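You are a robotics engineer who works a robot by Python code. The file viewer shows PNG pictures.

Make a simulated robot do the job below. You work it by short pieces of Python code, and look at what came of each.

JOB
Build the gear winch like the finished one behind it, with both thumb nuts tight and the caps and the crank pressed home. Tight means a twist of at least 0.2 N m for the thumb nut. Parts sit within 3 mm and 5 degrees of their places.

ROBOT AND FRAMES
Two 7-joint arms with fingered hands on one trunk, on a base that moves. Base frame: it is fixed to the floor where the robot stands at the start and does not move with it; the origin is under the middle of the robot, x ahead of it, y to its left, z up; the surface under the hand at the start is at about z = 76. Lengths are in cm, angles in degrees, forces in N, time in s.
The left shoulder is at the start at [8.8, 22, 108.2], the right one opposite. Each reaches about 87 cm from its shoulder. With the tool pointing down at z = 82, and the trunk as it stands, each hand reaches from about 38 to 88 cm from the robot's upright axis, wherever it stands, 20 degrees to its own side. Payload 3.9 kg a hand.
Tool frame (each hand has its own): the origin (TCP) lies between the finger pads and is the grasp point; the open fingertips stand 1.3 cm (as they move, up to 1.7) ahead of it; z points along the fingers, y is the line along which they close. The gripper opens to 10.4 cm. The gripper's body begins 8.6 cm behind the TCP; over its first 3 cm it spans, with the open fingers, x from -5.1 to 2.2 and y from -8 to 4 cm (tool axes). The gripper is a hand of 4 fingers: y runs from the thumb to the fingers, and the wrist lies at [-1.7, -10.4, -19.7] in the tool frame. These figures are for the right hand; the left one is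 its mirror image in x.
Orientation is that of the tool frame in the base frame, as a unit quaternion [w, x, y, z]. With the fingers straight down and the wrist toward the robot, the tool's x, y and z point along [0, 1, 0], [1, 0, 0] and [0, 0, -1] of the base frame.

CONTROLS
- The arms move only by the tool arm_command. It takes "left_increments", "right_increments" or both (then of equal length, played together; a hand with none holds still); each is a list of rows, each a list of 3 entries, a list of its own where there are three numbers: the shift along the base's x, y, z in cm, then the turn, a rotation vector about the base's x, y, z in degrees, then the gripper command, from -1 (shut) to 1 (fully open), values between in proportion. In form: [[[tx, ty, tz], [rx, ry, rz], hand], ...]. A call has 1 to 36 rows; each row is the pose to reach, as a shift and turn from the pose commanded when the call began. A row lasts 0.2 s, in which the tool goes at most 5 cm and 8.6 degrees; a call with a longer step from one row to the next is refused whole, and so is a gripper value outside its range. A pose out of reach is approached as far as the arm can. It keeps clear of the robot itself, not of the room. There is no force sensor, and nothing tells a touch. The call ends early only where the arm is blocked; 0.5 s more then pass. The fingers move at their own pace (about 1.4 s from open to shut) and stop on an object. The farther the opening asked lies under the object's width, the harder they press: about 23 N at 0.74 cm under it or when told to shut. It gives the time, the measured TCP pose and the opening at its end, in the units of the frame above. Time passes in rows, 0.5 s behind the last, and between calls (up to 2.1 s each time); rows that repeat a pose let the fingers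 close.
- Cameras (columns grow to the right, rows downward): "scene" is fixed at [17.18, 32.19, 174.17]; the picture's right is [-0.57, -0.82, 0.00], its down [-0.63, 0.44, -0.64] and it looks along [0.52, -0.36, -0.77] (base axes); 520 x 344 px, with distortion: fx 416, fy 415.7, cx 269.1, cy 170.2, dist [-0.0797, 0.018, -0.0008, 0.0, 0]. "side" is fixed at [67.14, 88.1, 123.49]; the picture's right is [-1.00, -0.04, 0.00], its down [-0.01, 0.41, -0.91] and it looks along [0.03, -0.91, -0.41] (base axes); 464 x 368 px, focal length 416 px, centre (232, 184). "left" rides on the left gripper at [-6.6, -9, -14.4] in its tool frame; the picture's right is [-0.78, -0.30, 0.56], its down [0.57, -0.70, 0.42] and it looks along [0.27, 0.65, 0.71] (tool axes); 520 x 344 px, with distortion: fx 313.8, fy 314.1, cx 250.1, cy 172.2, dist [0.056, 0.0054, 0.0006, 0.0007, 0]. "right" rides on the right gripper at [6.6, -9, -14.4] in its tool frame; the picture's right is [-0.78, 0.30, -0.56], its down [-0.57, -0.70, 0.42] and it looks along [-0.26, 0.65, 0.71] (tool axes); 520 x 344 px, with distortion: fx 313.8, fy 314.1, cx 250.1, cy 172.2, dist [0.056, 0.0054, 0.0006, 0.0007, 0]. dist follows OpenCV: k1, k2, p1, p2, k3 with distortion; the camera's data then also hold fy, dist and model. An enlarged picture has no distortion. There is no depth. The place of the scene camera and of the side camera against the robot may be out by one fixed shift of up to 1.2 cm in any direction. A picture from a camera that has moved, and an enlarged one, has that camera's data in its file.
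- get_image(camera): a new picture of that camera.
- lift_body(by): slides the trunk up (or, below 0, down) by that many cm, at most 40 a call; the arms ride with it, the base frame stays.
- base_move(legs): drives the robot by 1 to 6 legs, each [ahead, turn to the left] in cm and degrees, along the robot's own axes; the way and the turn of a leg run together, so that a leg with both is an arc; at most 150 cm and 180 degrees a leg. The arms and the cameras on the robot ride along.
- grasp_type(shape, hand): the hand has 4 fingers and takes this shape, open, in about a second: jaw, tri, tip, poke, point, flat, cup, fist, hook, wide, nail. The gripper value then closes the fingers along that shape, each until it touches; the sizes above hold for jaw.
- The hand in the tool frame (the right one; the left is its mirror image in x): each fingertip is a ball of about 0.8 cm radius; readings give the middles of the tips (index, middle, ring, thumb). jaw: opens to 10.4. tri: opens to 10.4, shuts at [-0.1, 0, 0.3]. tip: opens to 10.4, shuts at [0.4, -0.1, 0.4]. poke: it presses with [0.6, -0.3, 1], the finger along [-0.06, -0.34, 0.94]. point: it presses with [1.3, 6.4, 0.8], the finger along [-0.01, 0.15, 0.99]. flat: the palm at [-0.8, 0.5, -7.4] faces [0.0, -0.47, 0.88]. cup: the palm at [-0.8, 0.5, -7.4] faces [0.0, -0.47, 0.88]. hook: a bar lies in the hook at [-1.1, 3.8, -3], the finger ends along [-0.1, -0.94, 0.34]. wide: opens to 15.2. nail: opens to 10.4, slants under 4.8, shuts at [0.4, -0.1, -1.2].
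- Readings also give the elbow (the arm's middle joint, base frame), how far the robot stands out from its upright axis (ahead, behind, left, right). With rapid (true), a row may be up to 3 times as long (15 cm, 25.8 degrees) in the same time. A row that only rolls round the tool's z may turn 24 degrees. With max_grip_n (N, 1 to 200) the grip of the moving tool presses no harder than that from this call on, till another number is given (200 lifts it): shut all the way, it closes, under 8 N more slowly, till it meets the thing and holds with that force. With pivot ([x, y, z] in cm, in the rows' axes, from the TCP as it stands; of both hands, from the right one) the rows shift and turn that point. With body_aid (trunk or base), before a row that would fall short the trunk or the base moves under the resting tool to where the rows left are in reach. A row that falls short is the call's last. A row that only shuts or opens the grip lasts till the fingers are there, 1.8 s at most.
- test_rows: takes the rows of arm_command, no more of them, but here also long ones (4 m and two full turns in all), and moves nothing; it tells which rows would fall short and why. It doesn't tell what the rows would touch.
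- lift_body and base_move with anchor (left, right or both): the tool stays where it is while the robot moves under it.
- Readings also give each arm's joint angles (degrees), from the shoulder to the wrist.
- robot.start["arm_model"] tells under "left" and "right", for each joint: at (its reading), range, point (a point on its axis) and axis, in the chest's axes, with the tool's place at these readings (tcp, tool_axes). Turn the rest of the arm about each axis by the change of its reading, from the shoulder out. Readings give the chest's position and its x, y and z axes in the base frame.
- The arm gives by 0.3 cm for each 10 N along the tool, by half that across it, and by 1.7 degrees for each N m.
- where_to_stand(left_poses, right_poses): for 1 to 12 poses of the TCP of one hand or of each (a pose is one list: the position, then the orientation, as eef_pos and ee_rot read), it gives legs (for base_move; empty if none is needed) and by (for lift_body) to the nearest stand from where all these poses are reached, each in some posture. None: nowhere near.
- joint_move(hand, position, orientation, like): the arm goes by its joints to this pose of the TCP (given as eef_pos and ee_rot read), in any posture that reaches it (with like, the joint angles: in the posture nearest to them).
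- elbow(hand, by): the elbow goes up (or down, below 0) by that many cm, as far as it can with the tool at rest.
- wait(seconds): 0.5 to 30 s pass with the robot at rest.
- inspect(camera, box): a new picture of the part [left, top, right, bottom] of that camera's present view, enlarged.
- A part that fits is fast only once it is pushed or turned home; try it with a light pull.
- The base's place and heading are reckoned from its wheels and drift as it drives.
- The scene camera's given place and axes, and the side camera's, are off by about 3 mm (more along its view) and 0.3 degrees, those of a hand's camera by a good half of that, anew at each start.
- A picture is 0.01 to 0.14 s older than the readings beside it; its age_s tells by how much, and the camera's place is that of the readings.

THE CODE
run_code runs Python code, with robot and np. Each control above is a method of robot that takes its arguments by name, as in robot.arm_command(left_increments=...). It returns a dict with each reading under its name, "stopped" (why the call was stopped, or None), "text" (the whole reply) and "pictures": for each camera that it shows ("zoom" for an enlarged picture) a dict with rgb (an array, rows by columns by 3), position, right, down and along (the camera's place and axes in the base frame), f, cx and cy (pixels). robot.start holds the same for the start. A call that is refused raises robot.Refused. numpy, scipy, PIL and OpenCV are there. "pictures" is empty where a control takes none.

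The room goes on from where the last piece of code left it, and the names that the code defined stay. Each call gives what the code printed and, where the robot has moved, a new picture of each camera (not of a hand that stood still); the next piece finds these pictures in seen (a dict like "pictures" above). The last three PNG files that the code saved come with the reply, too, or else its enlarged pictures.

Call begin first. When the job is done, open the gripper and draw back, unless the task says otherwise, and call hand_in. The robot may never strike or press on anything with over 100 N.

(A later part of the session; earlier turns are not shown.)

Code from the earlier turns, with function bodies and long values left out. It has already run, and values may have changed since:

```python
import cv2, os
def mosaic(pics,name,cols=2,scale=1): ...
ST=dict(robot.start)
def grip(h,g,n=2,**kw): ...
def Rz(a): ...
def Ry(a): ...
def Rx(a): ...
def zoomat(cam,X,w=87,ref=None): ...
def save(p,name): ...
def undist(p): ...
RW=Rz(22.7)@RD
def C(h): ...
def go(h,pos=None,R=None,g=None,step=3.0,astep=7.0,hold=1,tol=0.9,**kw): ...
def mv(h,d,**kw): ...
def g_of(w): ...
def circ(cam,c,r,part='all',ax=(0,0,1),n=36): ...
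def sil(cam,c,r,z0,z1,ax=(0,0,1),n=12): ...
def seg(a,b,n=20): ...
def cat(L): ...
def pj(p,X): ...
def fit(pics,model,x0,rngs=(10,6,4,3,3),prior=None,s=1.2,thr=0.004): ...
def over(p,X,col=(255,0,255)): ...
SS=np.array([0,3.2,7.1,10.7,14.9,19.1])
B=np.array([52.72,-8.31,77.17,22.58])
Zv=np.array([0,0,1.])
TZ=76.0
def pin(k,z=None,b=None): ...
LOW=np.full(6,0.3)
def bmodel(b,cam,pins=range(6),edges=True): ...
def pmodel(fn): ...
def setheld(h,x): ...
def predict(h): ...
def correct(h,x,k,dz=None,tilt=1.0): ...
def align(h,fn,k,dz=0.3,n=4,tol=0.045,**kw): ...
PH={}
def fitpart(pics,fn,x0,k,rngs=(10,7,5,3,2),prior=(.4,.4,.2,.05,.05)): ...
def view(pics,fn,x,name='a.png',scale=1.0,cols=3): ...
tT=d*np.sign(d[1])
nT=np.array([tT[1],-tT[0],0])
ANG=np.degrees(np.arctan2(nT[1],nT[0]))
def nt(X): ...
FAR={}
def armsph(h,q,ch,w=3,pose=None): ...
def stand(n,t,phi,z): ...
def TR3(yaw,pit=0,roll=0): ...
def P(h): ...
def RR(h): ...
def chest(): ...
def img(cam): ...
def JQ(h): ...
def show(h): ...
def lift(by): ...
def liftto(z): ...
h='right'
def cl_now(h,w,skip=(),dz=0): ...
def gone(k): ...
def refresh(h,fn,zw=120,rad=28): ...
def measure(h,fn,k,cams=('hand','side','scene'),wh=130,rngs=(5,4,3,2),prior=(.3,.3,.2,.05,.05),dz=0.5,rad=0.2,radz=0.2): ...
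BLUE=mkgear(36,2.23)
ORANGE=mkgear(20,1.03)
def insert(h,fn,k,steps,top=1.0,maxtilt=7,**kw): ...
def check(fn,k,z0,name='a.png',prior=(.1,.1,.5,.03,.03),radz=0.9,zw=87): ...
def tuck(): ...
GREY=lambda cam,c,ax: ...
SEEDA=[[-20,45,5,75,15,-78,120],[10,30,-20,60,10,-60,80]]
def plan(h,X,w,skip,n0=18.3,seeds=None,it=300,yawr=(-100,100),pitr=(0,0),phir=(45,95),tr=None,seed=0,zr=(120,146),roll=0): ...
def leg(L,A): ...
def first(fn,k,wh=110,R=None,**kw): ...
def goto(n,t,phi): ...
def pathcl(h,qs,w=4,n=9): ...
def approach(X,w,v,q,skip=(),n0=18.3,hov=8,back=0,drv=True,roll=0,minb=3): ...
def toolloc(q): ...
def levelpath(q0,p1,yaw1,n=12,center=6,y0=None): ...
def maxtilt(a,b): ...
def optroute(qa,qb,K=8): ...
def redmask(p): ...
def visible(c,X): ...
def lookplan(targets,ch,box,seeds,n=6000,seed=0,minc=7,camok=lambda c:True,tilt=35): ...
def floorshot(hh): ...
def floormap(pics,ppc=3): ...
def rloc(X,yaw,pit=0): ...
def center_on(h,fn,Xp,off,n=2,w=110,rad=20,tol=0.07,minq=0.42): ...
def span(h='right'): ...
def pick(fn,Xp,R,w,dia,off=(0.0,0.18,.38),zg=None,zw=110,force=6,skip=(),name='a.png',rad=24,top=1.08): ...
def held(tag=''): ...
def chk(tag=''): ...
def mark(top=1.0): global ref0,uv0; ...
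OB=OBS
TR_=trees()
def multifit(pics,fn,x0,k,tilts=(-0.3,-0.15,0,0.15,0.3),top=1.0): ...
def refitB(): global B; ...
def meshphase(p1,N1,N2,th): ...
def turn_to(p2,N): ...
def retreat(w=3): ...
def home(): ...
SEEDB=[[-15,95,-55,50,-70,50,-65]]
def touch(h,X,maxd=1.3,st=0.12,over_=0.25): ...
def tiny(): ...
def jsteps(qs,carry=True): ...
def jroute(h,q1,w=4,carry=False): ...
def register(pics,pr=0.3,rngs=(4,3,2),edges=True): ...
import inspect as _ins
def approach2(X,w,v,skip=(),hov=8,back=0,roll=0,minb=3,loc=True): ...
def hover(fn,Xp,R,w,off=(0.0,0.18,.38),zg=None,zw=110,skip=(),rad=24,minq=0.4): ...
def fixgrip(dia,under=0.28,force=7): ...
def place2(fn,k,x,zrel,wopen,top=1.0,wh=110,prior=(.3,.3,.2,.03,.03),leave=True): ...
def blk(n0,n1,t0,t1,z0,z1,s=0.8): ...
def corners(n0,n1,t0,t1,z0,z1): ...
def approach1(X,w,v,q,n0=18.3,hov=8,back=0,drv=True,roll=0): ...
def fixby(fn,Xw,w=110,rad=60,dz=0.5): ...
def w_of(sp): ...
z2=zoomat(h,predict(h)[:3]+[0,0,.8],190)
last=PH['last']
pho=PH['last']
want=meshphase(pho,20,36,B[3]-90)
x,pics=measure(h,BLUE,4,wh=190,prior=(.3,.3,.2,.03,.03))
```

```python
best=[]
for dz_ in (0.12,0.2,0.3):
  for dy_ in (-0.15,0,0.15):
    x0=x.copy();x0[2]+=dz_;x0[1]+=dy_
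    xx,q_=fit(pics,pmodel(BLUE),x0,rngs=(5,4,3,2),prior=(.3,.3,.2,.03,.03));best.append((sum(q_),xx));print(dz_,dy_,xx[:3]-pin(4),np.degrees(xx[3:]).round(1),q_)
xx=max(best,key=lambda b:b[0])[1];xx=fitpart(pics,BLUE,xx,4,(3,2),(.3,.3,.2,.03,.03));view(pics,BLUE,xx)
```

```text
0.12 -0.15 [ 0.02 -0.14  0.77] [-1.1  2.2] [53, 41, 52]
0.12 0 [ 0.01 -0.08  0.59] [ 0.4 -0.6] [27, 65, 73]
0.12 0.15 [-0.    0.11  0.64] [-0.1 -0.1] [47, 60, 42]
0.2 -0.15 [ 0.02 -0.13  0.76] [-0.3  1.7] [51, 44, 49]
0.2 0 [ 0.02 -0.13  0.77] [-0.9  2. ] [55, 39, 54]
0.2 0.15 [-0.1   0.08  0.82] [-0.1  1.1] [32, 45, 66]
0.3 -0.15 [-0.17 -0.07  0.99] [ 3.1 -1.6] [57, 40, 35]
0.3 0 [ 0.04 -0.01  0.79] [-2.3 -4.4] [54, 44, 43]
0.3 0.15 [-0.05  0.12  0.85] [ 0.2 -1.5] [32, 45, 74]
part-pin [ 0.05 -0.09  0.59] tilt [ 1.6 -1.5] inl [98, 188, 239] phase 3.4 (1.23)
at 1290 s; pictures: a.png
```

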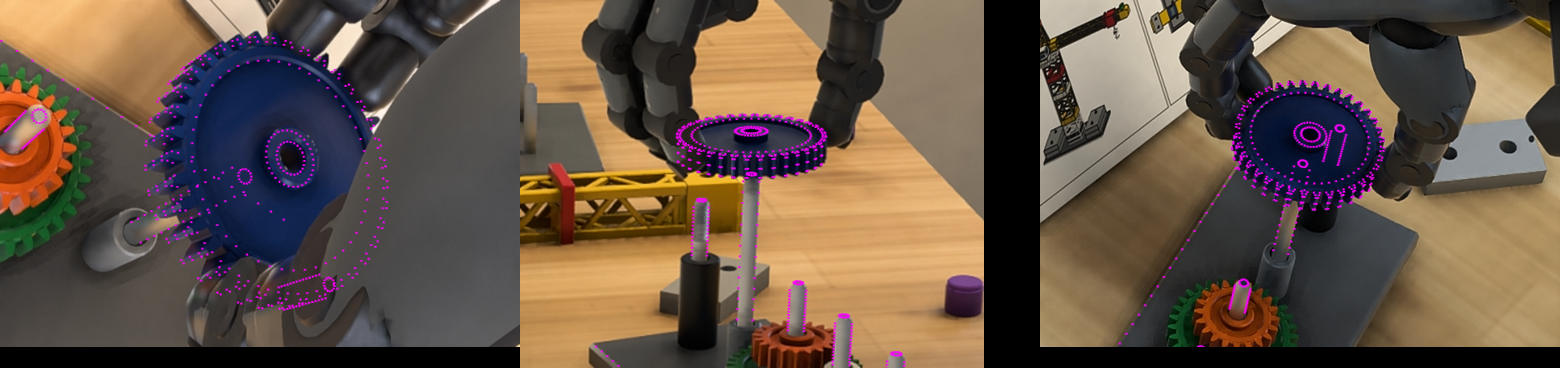

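```python
print(measure.info)
x2=fitpart(pics[1:],BLUE,xx,4,(3,2,2),(.3,.3,.2,.03,.03))
y,q_=fit([pics[0]],lambda x,p:BLUE(p['position'],np.array([x[0],x[1],x2[2]]),np.array([x2[3],x2[4],1.])),x2[:2]+[0.05,-0.2],rngs=(8,6,4,3,2));print(y-pin(4)[:2],q_)
mosaic([over(pics[0],cat([BLUE(pics[0]['position'],np.r_[y,x2[2]],np.array([x2[3],x2[4],1.]),PH['last']),bmodel(B,pics[0]['position'])])[0]),over(measure.a3,bmodel(B,pics[0]['position'])[0])]+[over(p,BLUE(p['position'],x2[:3],np.array([x2[3],x2[4],1.]),PH['last'])[0]) for p in pics[1:]],'a.png',cols=2,scale=1.5)
```

```text
[([0.11, 0.02, -0.2], [70, 198]), ([-0.0, 0.01, -0.06], [0]), ([0.08, -0.07, -0.01], [0])]
part-pin [ 0.05 -0.08  0.6 ] tilt [ 1.4 -1.5] inl [190, 238] phase 3.4 (1.33)
[ 0.13 -0.11] [63]
at 1290 s; pictures: a.png
```

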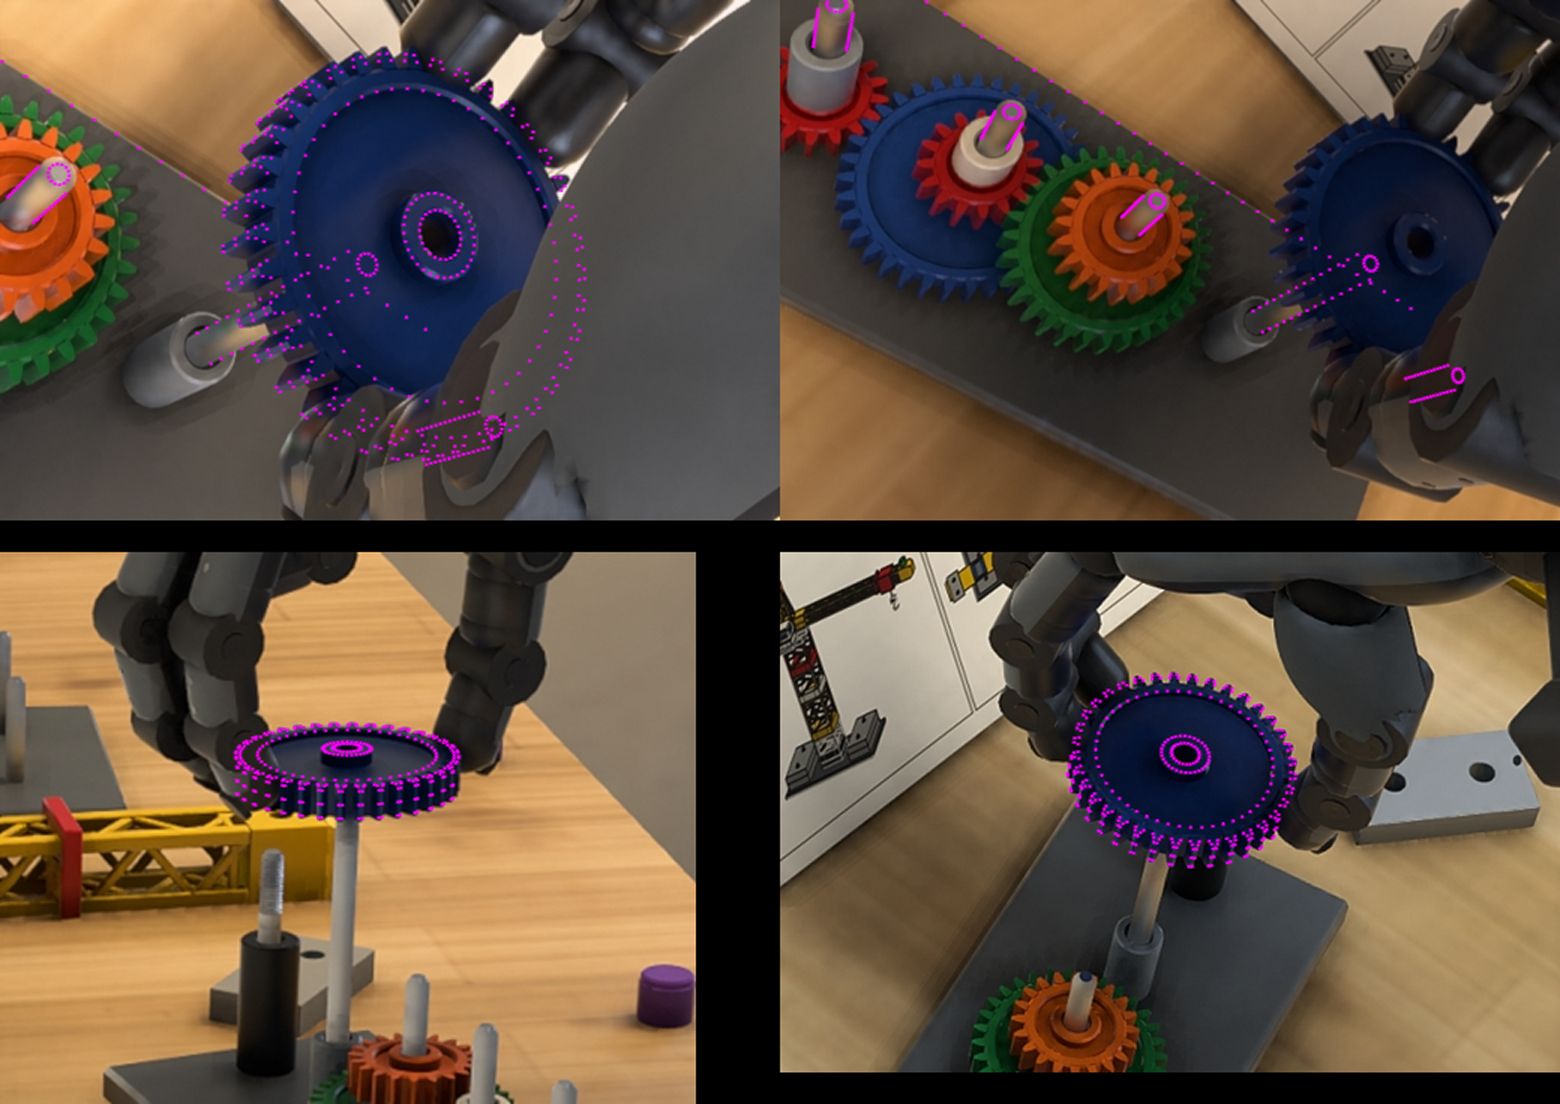

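```python
setheld(h,x2);turn_to(2.7,36);x=predict(h);correct(h,x,4,0.35,tilt=0.7)
kw=dict(cams=('side','scene'),prior=(.3,.3,.2,.03,.03))
x,pics=align(h,BLUE,4,tol=0.06,n=3,**kw);view(pics,BLUE,x)
assert np.hypot(*(x[:2]-pin(4)[:2]))<0.11
x,pics=insert(h,BLUE,4,(x[2]-pin(4)[2]+0.25,0.4,0.6,1.3,1.3),top=1.08,**kw)
x,pics=insert(h,BLUE,4,(x[2]-B[2]-3.55,),top=1.08,**kw);view(pics,BLUE,x)
```

```text
turn -0.7
part-pin [-0.06  0.04  0.38] tilt [ 0.7 -0.2] inl [184, 230] phase 2.8 (1.33)
part-pin [ 0.03 -0.01  0.24] tilt [0.1 0.5] inl [181, 225] phase 2.8 (1.31)
 slip px (1, 0, 0.92) dz -0.11 part-pin [ 0.02  0.02 -0.12] tilt [-0.2  0.1] inl [175, 216] phase 3.3 (1.29)
 slip px (0, 1, 0.93) dz -0.1 part-pin [-0.01  0.03 -0.5 ] tilt [-0.4  0.7] inl [174, 211] phase 3.5 (1.30)
 slip px (0, 1, 0.57) dz -0.19 part-pin [-0.01  0.07 -1.13] tilt [-0.2  0.2] inl [184, 226] phase 3.0 (1.29)
 slip px (0, 1, 0.55) dz -0.17 part-pin [-0.02  0.02 -2.38] tilt [-0.2  0.7] inl [159, 197] phase 3.5 (1.26)
 slip px (1, 2, 0.52) dz -0.14 part-pin [-0.05  0.06 -3.77] tilt [-0.4  1. ] inl [161, 187] phase 3.7 (1.30)
 slip px (0, 0, 0.94) dz -0.16 part-pin [ 0.02  0.04 -4.88] tilt [0.2 0.5] inl [156, 215] phase 2.9 (1.41)
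at 1297 s; pictures: scene, right, side, a.png
```

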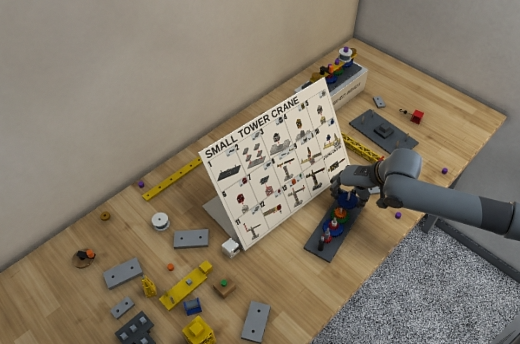

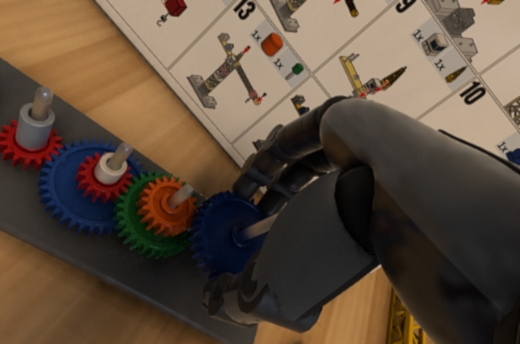

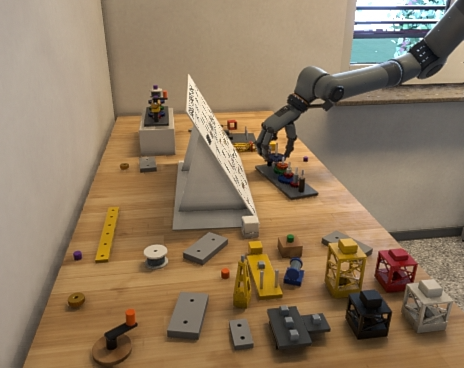

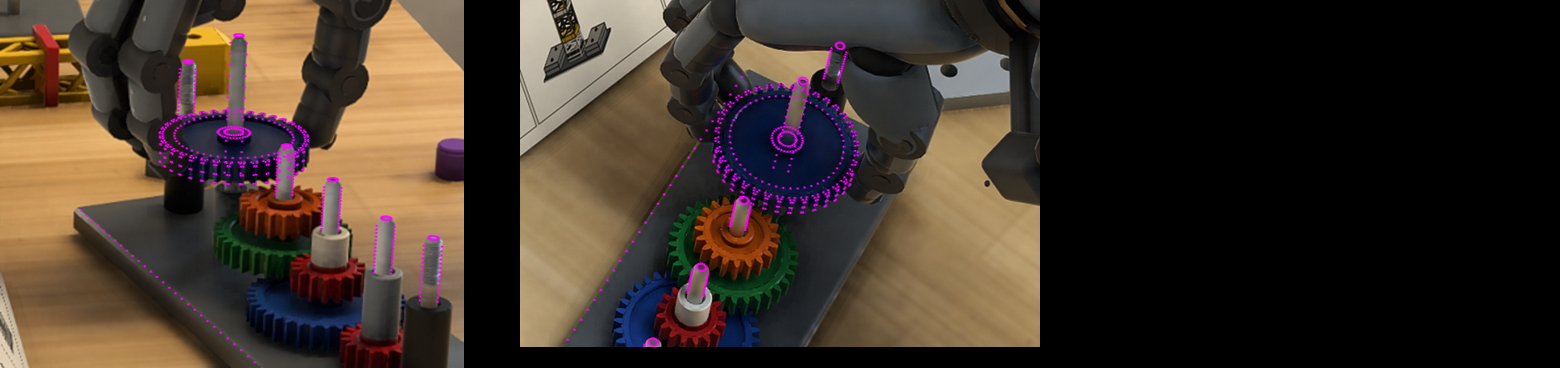

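```python
x,pics=insert(h,BLUE,4,(0.35,0.3,0.25),top=1.08,**kw)
grip(h,g_of(6.2),4);go(h,[C(h)[0],C(h)[1],91],step=2);go(h,[50,-24,91],RW)
LOW[4]=3.65;x=check(BLUE,4,2.4,zw=130);PH['A4_2']=PH['last']
```

```text
slip px (-1, 1, 0.83) dz -0.1 part-pin [ 0.11  0.04 -5.27] tilt [ 1.  -1.6] inl [117, 205] phase 4.5 (1.28)
 slip px (0, 0, 0.79) dz -0.16 part-pin [ 0.08 -0.13 -5.76] tilt [ 0.4 -3.3] inl [97, 207] phase 2.6 (1.27)
 slip px (0, 0, 0.78) dz -0.12 part-pin [ 0.09 -0.14 -6.06] tilt [ 0.4 -3.3] inl [91, 204] phase 2.6 (1.28)
part-pin [-0.   -0.03 -6.03] tilt [-1.4 -0.7] inl [126, 198, 130] phase 2.5 (1.24)
height above plate 2.37 wanted 2.4
at 1304 s; pictures: scene, right, side, a.png
```

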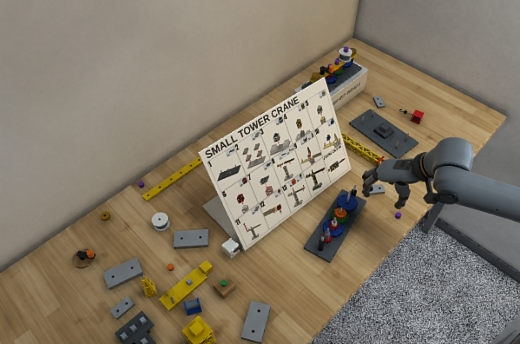

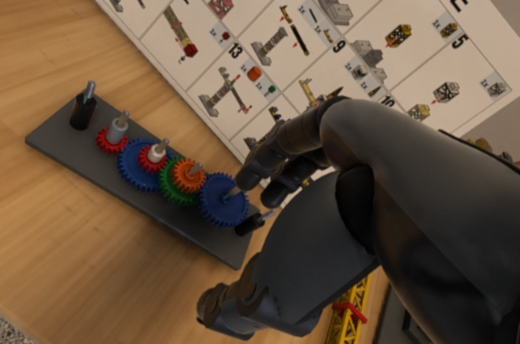

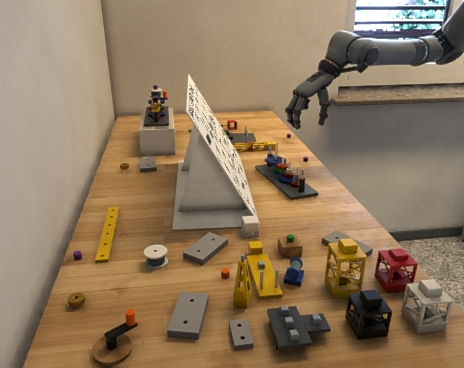

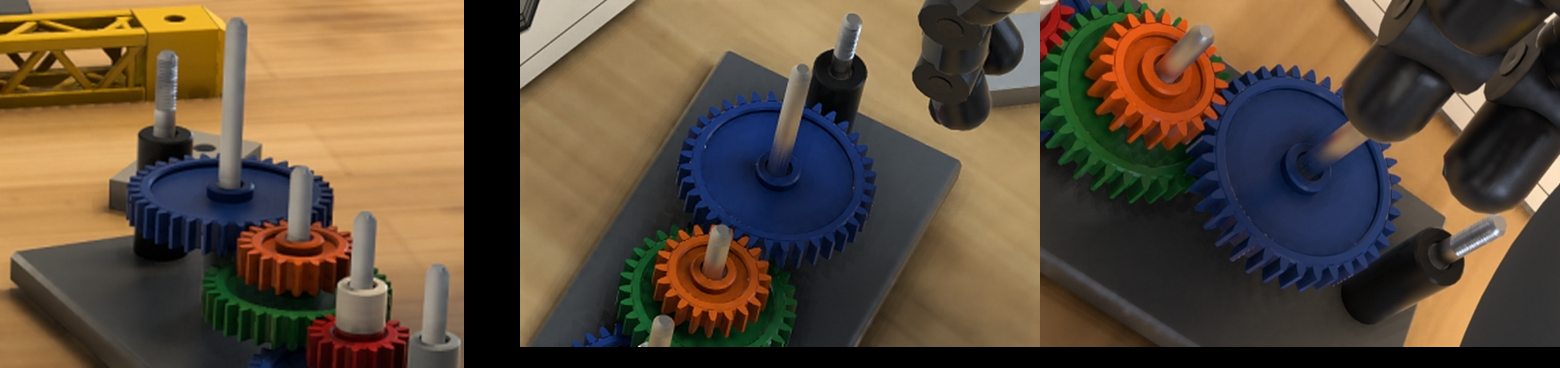

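```python
tuck();liftto(135)
def ortho(p,n0,n1,t0,t1,z=76,s=12):
    tt,nn=np.meshgrid(np.arange(t1,t0,-1/s),np.arange(n1,n0,-1/s));Xs=nn.reshape(-1,1)*nT+tt.reshape(-1,1)*tT+z*Zv;uv=pj(p,Xs).astype(np.float32).reshape(tt.shape+(2,))
    im=cv2.remap(np.ascontiguousarray(p['rgb']),uv[...,0],uv[...,1],cv2.INTER_CUBIC)
    for n in range(int(np.ceil(n0/10))*10,int(n1),10): cv2.line(im,(0,int((n1-n)*s)),(im.shape[1],int((n1-n)*s)),(255,255,255),1);cv2.putText(im,str(n),(2,int((n1-n)*s)-3),0,0.5,(255,255,255))
    for t in range(int(np.ceil(t0/10))*10,int(t1),10): cv2.line(im,(int((t1-t)*s),0),(int((t1-t)*s),im.shape[0]),(255,255,255),1);cv2.putText(im,str(t),(int((t1-t)*s)+3,14),0,0.5,(255,255,255))
    return im
p=undist(img('scene'));save(ortho(p,32,107,-50,35,s=12),'a.png')
Xb=0.5*(FAR['brA']+FAR['brB']);Xb[2]=77.4;print(nt(Xb),SEEDA,SEEDB)
for off in (0,3):
    print(plan(h,Xb+tT*off,3.0,('bridge',),seeds=SEEDA+SEEDB if isinstance(SEEDA,(list,tuple)) else None,it=350,phir=(45,95),yawr=(-0.1,0.1)))
```

```text
[96.85 -5.81] [[-20, 45, 5, 75, 15, -78, 120], [10, 30, -20, 60, 10, -60, 80]] [[-15, 95, -55, 50, -70, 50, -65]]
[(np.float64(-0.7), array([-18.1,  87. , 129.1,   0.1,   0. ]), array([-10.,  91., -74.,  69.,   6., -15., 166.]), (3.1, 6.4, 'capL', -0.7)), (np.float64(0.6), array([ 28. ,  65.9, 129.3,  -0. ,   0. ]), array([-25.,  55.,  26.,  28.,  95., -28., -29.]), (3.1, 6.4, 'capL', 0.6)), (np.float64(1.8), array([ -0.1,  86. , 120.5,   0.1,   0. ]), array([-33., 105., -70.,  68., -87., -15., -92.]), (3.1, 6.4, 'capL', 1.8))]
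[(np.float64(1.6), array([ 12.2,  75.9, 120. ,   0.1,   0. ]), array([-48., 106., -40.,  82., 148.,  14.,  18.]), (3.1, 3.5, 'capL', 1.6)), (np.float64(1.6), array([  9.2,  80.8, 125.8,   0. ,   0. ]), array([-23.,  96., -68.,  74., 150.,  16.,  18.]), (3.1, 3.6, 'capL', 1.6)), (np.float64(1.6), array([ 17.7,  72.1, 120.1,   0.1,   0. ]), array([ -37.,  102.,  -55.,   61., -117.,  -15.,  -80.]), (3.1, 3.6, 'capL', 1.6))]
at 1309 s; pictures: scene, right, left, side, a.png
```

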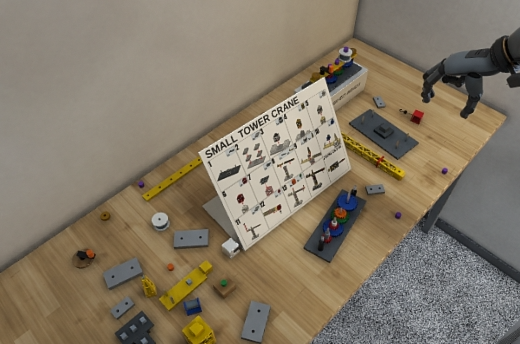

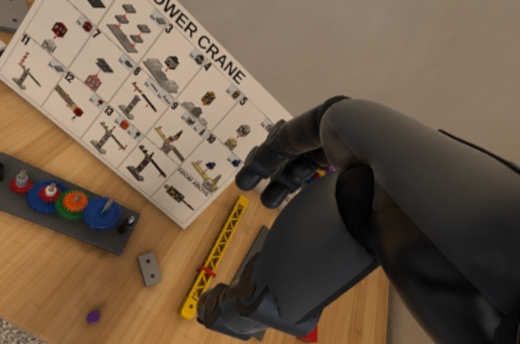

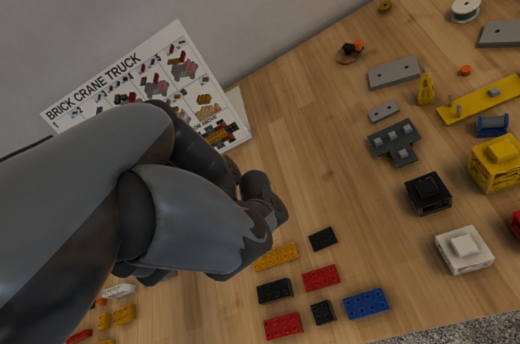

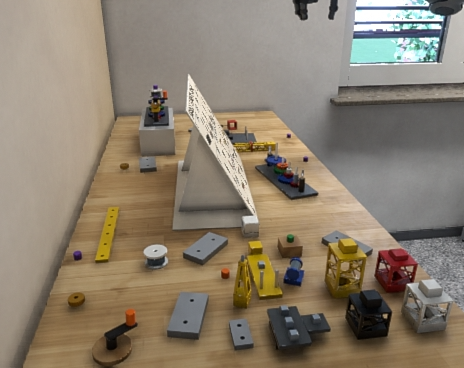

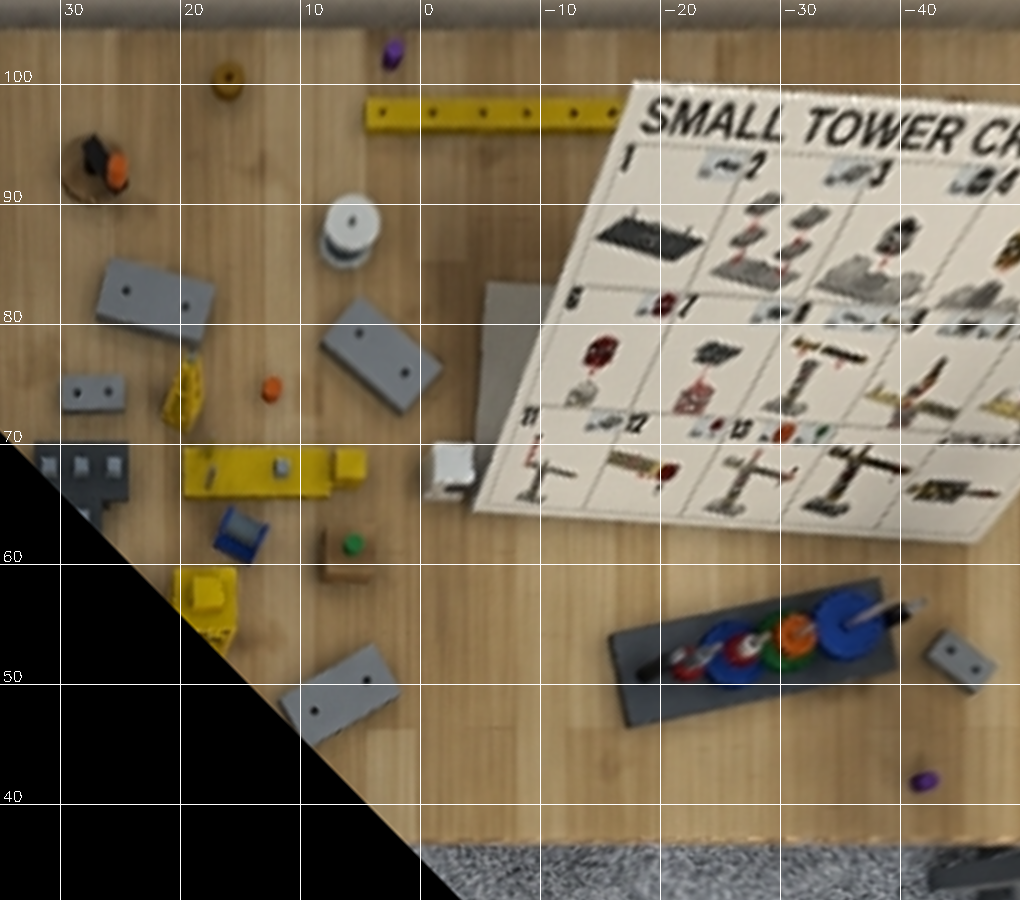

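```python
def short(r): return [(float(a),b.tolist(),c.astype(int).tolist(),d) for a,b,c,d in r]
o=np.array(OB['board']);o=np.c_[o@nT,o@tT,o[:,2]];m=o[:,2]>102;print(o[m].min(0),o[m].max(0))
for off,yw in ((6.5,0),(9,0),(0,-25),(0,-45),(0,25),(6.5,-20)):
    print(off,yw)
    for r_ in short(plan(h,Xb+tT*off,3.0,('bridge','capL'),seeds=SEEDA+SEEDB,it=300,phir=(45,95),yawr=(yw-0.1,yw+0.1))): print('   ',r_)
tiny()
```

```text
[ 75.67 -46.81 102.02] [ 79.15  -4.47 103.61]
6.5 0
    (2.6, [27.2, 45.0, 134.0, -0.1, 0.0], [0, 54, -19, 45, 51, -18, 31], (3.1, 6.0, 'drum', 2.6))
    (2.6, [28.0, 50.1, 131.2, -0.1, 0.0], [-14, 60, -11, 54, 53, -18, 35], (3.1, 5.9, 'drum', 2.6))
    (2.6, [-16.9, 81.0, 129.1, -0.1, 0.0], [2, 83, -51, 55, -119, 27, -94], (3.1, 6.0, 'drum', 2.6))
9 0
    (4.1, [27.4, 45.0, 132.5, -0.0, 0.0], [-4, 53, -12, 53, 41, -23, 37], (3.1, 4.5, 'drum', 4.1))
    (4.1, [28.0, 50.4, 131.2, -0.1, 0.0], [-15, 58, -9, 57, 44, -21, 41], (3.1, 4.5, 'drum', 4.1))
    (4.1, [-10.7, 78.2, 128.6, -0.1, 0.0], [6, 86, -60, 59, -119, 25, -90], (3.1, 4.5, 'drum', 4.1))
0 -25
    (2.1, [21.8, 84.1, 131.3, -25.0, 0.0], [-40, 47, 14, 32, 63, -16, 47], (4.0, 9.6, 'board', 2.1))
    (2.1, [28.0, 59.1, 133.1, -24.9, 0.0], [-16, 53, -1, 33, 46, -20, 52], (4.0, 9.6, 'board', 2.1))
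    (2.1, [-20.9, 81.0, 129.1, -25.1, 0.0], [5, 81, -52, 52, -117, 44, -78], (4.0, 9.6, 'board', 2.1))
0 -45
    (4.9, [28.0, 72.4, 127.9, -45.1, 0.0], [-37, 50, 19, 43, 38, -35, 77], (4.8, 9.3, 'drum', 4.9))
    (4.9, [19.8, 87.7, 129.9, -45.0, 0.0], [-43, 43, 24, 38, 38, -33, 81], (4.8, 9.3, 'drum', 4.9))
    (4.9, [-5.1, 86.5, 125.1, -45.0, 0.0], [-22, 96, -58, 60, -85, 32, -71], (4.8, 9.3, 'drum', 4.9))
0 25
    (-3.6, [-7.6, 80.8, 135.7, 25.0, 0.0], [-28, 56, -18, 47, 18, 3, 79], (3.1, 9.7, 'board', -3.6))
    (-3.5, [-33.6, 81.2, 129.1, 25.0, 0.0], [-5, 53, -8, 58, 29, -33, 55], (3.1, 9.7, 'board', -3.5))
    (2.0, [18.3, 64.4, 125.1, 24.9, 0.0], [-10, 87, -69, 38, -142, -33, -86], (3.1, 9.7, 'board', 2.0))
6.5 -20
    (5.0, [28.0, 54.6, 134.0, -20.0, 0.0], [-14, 54, -12, 46, 29, -23, 72], (3.8, 5.3, 'drum', 5.0))
    (5.0, [27.8, 48.6, 134.7, -19.9, 0.0], [-4, 50, -12, 42, 25, -25, 66], (3.8, 5.4, 'drum', 5.0))
    (5.0, [0.5, 77.1, 128.0, -20.0, 0.0], [-15, 90, -47, 63, -117, 27, -77], (3.8, 5.4, 'drum', 5.0))
at 1309 s; pictures: t.png
```

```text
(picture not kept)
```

```python
X=Xb+tT*5.6
rs_=plan(h,X,3.0,('bridge',),seeds=SEEDA+SEEDB,it=500,phir=(48,95),yawr=(-6.1,-5.9),tr=(-15,28))
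for r_ in short(rs_): print(r_)
for s_,v,q,c_ in rs_:
    ch=stand(18.3,v[0],v[1],v[2]);S=armsph(h,q,ch,3.0);d=TR_['board'].query(S[:,:3])[0]-S[:,3];print(np.round(d[22:],1))
tiny()
```

```text
(2.6, [21.9, 48.0, 137.0, -6.0, 0.0], [2, 46, -11, 38, 31, -19, 45], (3.2, 1.6, 'capL', 2.6))
(2.6, [28.0, 65.0, 122.3, -5.9, 0.0], [-49, 54, 24, 70, 53, -27, 39], (3.2, 1.6, 'capL', 2.6))
(2.6, [-8.3, 74.9, 130.3, -6.0, 0.0], [2, 84, -55, 58, -123, 26, -87], (3.2, 1.6, 'capL', 2.6))
[10.2  7.6  4.2 12.  10.8 48.4 44.3 40.2 36.2 32.1 28.1 24.1 20.1 20.9 17.9 15.1 12.2  9.5  6.9  4.7  3.1  2.5  3.1  3.7  4.7  4.2  3.   2.7 20.1]
[10.   7.4  4.  11.8 10.5 45.5 41.6 37.8 34.  30.4 26.8 23.4 20.3 20.8 17.9 14.9 12.1  9.3  6.7  4.4  2.8  2.3  3.2  3.8  5.   4.5  3.   2.4 20.3]
[10.2  7.7  4.2 12.  10.8 39.8 36.1 32.5 29.  25.7 22.6 19.7 17.2 18.9 16.3 13.7 11.3  9.   6.9  5.3  4.3  4.1  5.   6.5  8.1  7.6  5.1  2.7 17.2]
at 1309 s; pictures: t.png
```

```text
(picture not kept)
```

```python
s_,v,q,c_=rs_[2]
o=approach1(X,3.0,v,q);save(o,'a.png')
```

```text
base nt [17.85 -0.2 ] phi 87.1 chest z 135.1
base nt [18.19 -7.92] phi 75.6 chest z 135.0
top [  -9.  126.  -55.   96. -108.   23.  -75.] 0.01
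right [ 90.35  16.75 113.96] nt [91.89 -0.38] open 3.08 J [-9, 126, -54, 96, -109, 23, -74]
at 1333 s; pictures: scene, right, left, side, a.png
```

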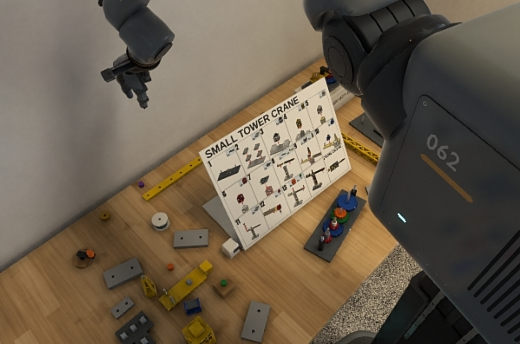

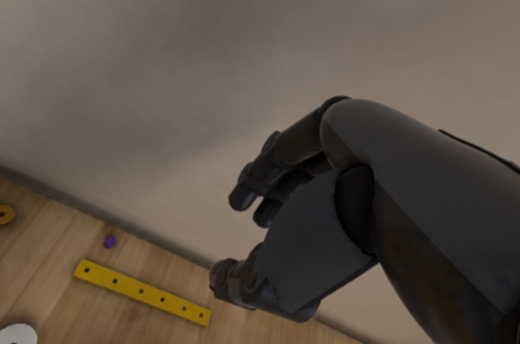

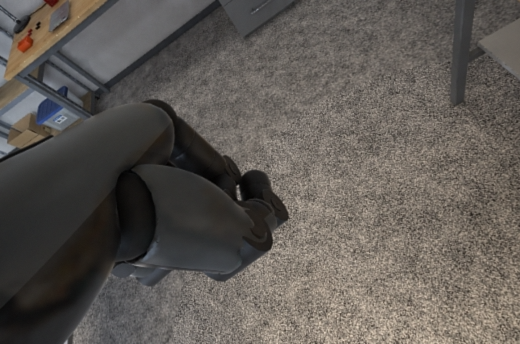

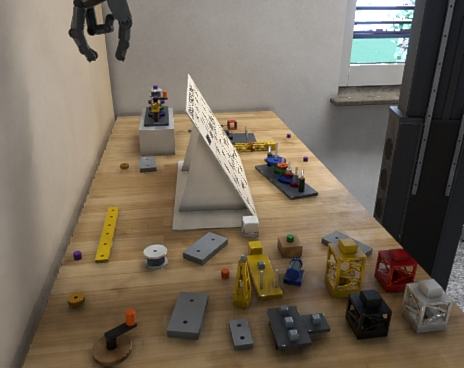

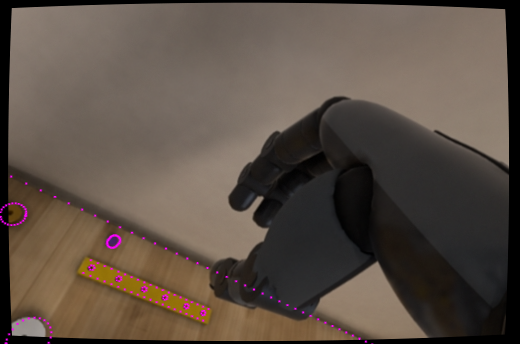

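```python
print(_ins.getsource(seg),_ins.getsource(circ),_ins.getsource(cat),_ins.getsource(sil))
BD=dict(o=1.35,w=1.8,h=0.8,r=0.36)
SSa=np.array(SS,float)
def brframe(x):
    R=Rz(x[3])@Ry(-x[4])@Rx(x[5]);return np.array(x[:3],float),R     # x: centre of the underside, heading of P1->P2, slope, roll (degrees)
def BR(cam,x,D=None):
    D=D or BD;c,R=brframe(x);L=9.55+D['o'];w=D['w']/2;H=D['h'];f=lambda a,b,z:c+R@np.array([a,b,z]);lc=R.T@(cam-c);Ls=[]
    for s in(-1,1):
        Ls.append(seg(f(-L+.2,s*w,H),f(L-.2,s*w,H),40));Ls.append(seg(f(s*L,-w+.15,H),f(s*L,w-.15,H),12))
    s=1 if lc[1]>0 else -1;Ls.append(seg(f(-L+.2,s*w,0),f(L-.2,s*w,0),40))
    s=1 if lc[0]>0 else -1;Ls.append(seg(f(s*L,-w+.15,0),f(s*L,w-.15,0),12))
    for s_ in SSa: Ls.append(circ(cam,f(s_-9.55,0,H),D['r'],'all',R[:,2],n=16))
    return cat(Ls)
Xc=np.r_[Xb[:2],TZ];x0=np.r_[Xc,ANG+90,0,0]
zs=[zoomat('side',Xc+tT*3,75),zoomat('scene',Xc+tT*2,95)];zh=[zoomat(h,Xc+tT*5,90),zoomat(h,Xc-tT*5,90)]
xb,q_=fit(zs,lambda x,p:BR(p['position'],np.r_[x[0],x[1],TZ,x[2],0,0]),np.r_[Xc[:2],ANG+90],rngs=(8,5,3,2));print(xb,nt(np.r_[xb[:2],0]),q_)
y,q_=fit(zh,lambda x,p:BR(p['position'],np.r_[x[0],x[1],TZ,x[2],0,0]),xb,rngs=(20,12,8,5,3,2));print(y,q_)
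y2,q_=fit(zh,lambda x,p:BR(p['position'],np.r_[x[0],x[1],TZ,x[2],0,0],dict(o=x[3],w=x[4],h=x[5],r=x[6])),np.r_[y,1.35,1.8,.8,.36],rngs=(5,3,2));print(y2,q_)
mosaic([over(p,BR(p['position'],np.r_[xb[:2],TZ,xb[2],0,0])[0]) for p in zs]+[over(p,BR(p['position'],np.r_[y2[:2],TZ,y2[2],0,0],dict(o=y2[3],w=y2[4],h=y2[5],r=y2[6]))[0]) for p in zh],'a.png',cols=2,scale=1.4)
```

```text
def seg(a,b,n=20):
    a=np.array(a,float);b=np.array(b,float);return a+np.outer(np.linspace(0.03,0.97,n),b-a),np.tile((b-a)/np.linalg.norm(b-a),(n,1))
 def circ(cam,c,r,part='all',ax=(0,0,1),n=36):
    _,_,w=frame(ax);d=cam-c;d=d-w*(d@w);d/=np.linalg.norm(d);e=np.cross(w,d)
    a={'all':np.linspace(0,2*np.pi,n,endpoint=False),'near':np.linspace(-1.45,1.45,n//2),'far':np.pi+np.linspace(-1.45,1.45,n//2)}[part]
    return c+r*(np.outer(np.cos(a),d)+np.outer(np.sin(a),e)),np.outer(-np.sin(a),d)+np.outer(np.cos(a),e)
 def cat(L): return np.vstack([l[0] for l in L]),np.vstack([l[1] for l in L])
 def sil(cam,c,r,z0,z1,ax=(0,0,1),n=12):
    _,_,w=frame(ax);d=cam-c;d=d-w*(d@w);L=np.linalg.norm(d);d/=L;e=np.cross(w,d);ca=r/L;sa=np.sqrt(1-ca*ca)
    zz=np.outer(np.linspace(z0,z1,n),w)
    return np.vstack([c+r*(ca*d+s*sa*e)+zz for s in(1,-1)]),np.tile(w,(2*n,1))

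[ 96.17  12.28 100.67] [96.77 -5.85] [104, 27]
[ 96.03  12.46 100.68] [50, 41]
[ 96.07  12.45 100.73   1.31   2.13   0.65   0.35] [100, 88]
at 1333 s; pictures: a.png
```

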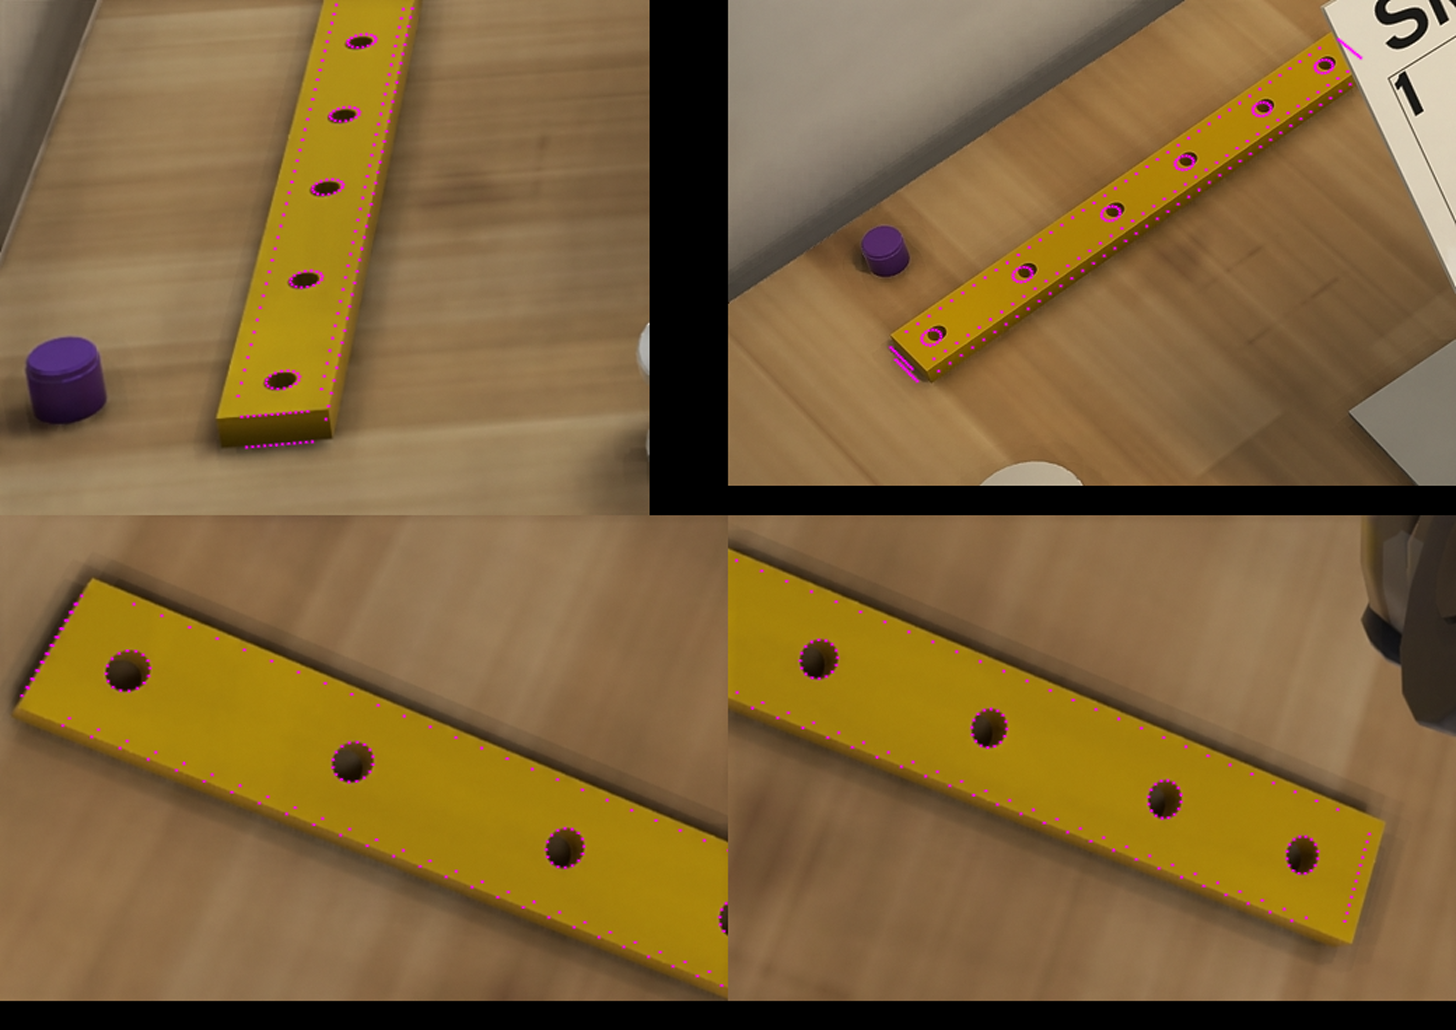

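```python
md=lambda x,p:BR(p['position'],np.r_[x[0],x[1],TZ,x[2],0,0],dict(o=x[3],w=x[4],h=x[5],r=x[6]))
y2,q_=fit(zh,md,np.r_[y2[:3],1.5,2.6,.7,.35],rngs=(5,3,2));print(y2,q_)
y3,q_=fit(zs[:1],md,np.r_[xb,1.5,2.6,.8,.35],rngs=(5,3,2));print(y3,q_)
y4,q_=fit(zs[1:],md,np.r_[xb+[0,-0.15,0],1.5,2.6,.8,.35],rngs=(5,3,2));print(y4,q_)
mosaic([over(zs[0],md(y3,zs[0])[0]),over(zs[1],md(y4,zs[1])[0])]+[over(p,md(y2,p)[0]) for p in zh],'a.png',cols=2,scale=1.4)
```

```text
[ 96.05  12.46 100.73   1.52   2.41   0.71   0.35] [133, 140]
[ 96.    12.63 100.7    1.24   2.59   0.98   0.28] [143]
[ 96.27  12.05 100.79   1.5    2.38   0.74   0.34] [226]
at 1333 s; pictures: a.png
```

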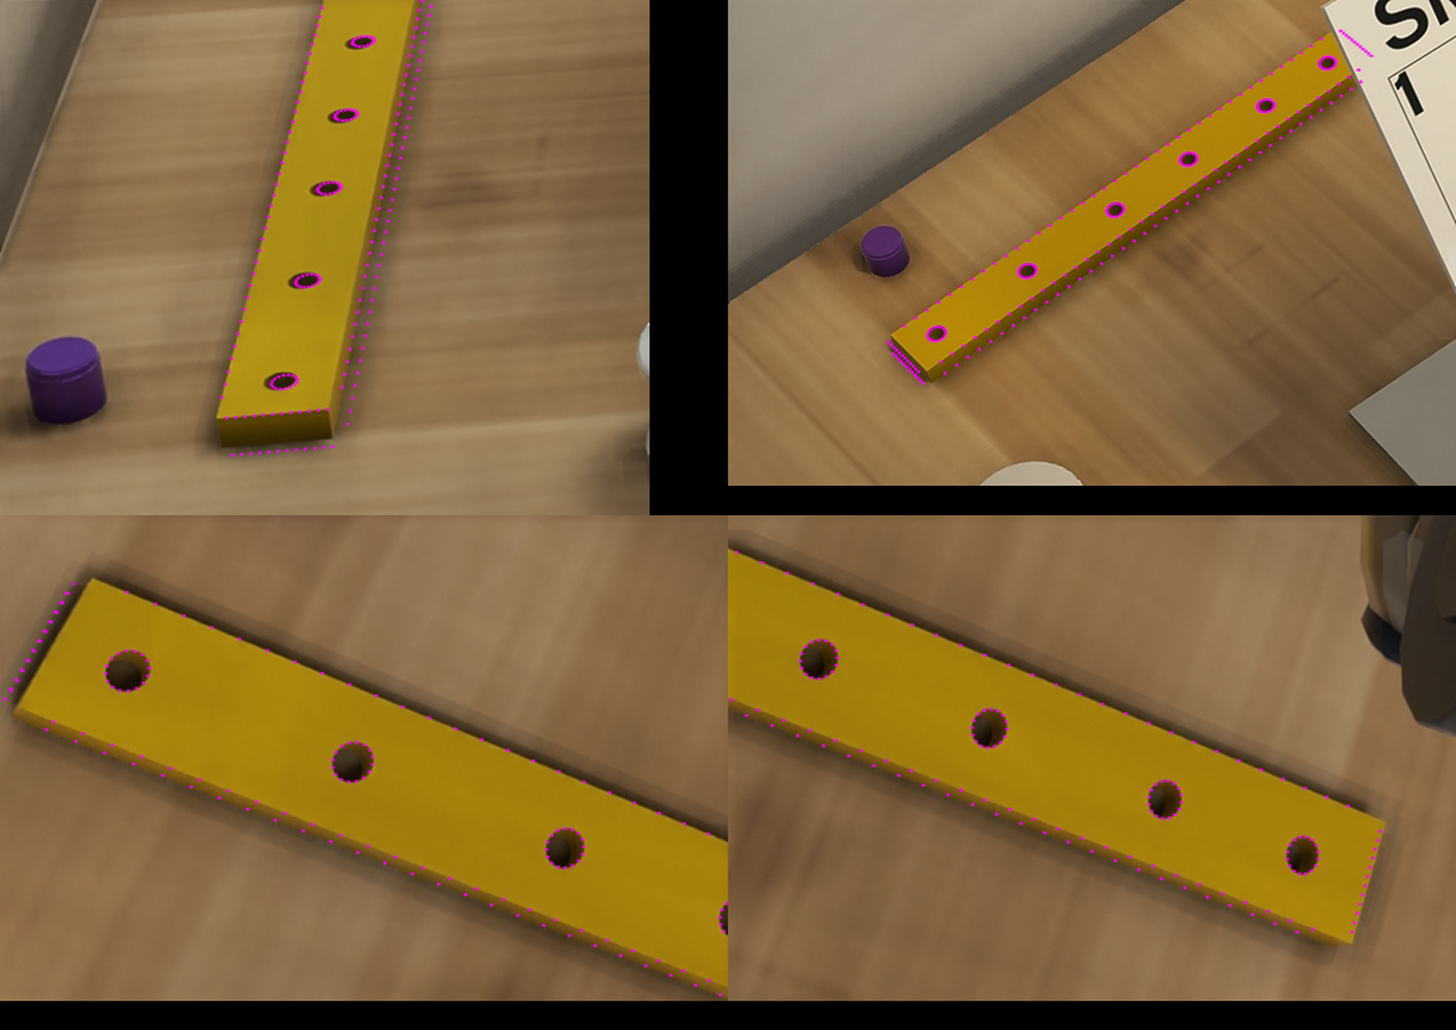

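```python
BD=dict(o1=1.5,o2=1.28,w=2.4,h=0.77,r=0.345)
def BR(cam,x,D=None):
    D=D or BD;c,R=brframe(x);Le={-1:-9.55-D['o1'],1:9.55+D['o2']};w=D['w']/2;H=D['h'];f=lambda a,b,z:c+R@np.array([a,b,z]);lc=R.T@(cam-c);Ls=[]
    for s in(-1,1):
        Ls.append(seg(f(Le[-1]+.2,s*w,H),f(Le[1]-.2,s*w,H),40));Ls.append(seg(f(Le[s],-w+.15,H),f(Le[s],w-.15,H),12))
    s=1 if lc[1]>0 else -1;Ls.append(seg(f(Le[-1]+.2,s*w,0),f(Le[1]-.2,s*w,0),30))
    s=1 if lc[0]>0 else -1;Ls.append(seg(f(Le[s],-w+.15,0),f(Le[s],w-.15,0),8))
    for s_ in SSa: Ls.append(circ(cam,f(s_-9.55,0,H),D['r'],'all',R[:,2],n=16))
    return cat(Ls)
xb=np.r_[y2[:2],TZ,y2[2],0,0];ub=Rz(xb[3])[:,0];X=np.r_[xb[:2],77.4]+ub*5.5
R_=TR3(v[3],0);dzc=chest()[0][2]-v[2];go(h,X+[0,0,8+dzc],R_,step=2);show(h)
cs=[cl_now(h,3.0,('bridge',),-d) for d in np.linspace(0,dzc,6)];print(cs)
if min(c[0] for c in cs)>2.5 and min(c[3] for c in cs)>1.8:
    lift(-dzc);show(h)
    S=armsph(h,JQ(h),chest(),3.0,pose=(P(h),RR(h)))
    zs=zoomat('side',P(h)+[0,0,10]-nT*10,230);z2=zoomat('scene',P(h)+[0,0,10]-nT*10,200);mosaic([over(zs,S[:,:3]),over(z2,S[:,:3])],'a.png',cols=2,scale=1.4)
```

```text
right [ 94.95  17.83 103.09] nt [96.61 -0.18] open 3.08 J [-7, 100, -50, 73, -116, 27, -84]
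[(3.5, 13.8, 'board', 14.8), (3.5, 13.2, 'board', 12.3), (3.5, 12.7, 'board', 9.6), (3.5, 12.2, 'board', 7.0), (3.5, 10.6, 'capL', 4.7), (3.5, 7.2, 'capL', 3.4)]
right [94.83 17.76 85.51] nt [96.48 -0.22] open 3.08 J [-6, 100, -51, 73, -116, 27, -84]
at 1338 s; pictures: scene, right, left, side, a.png
```

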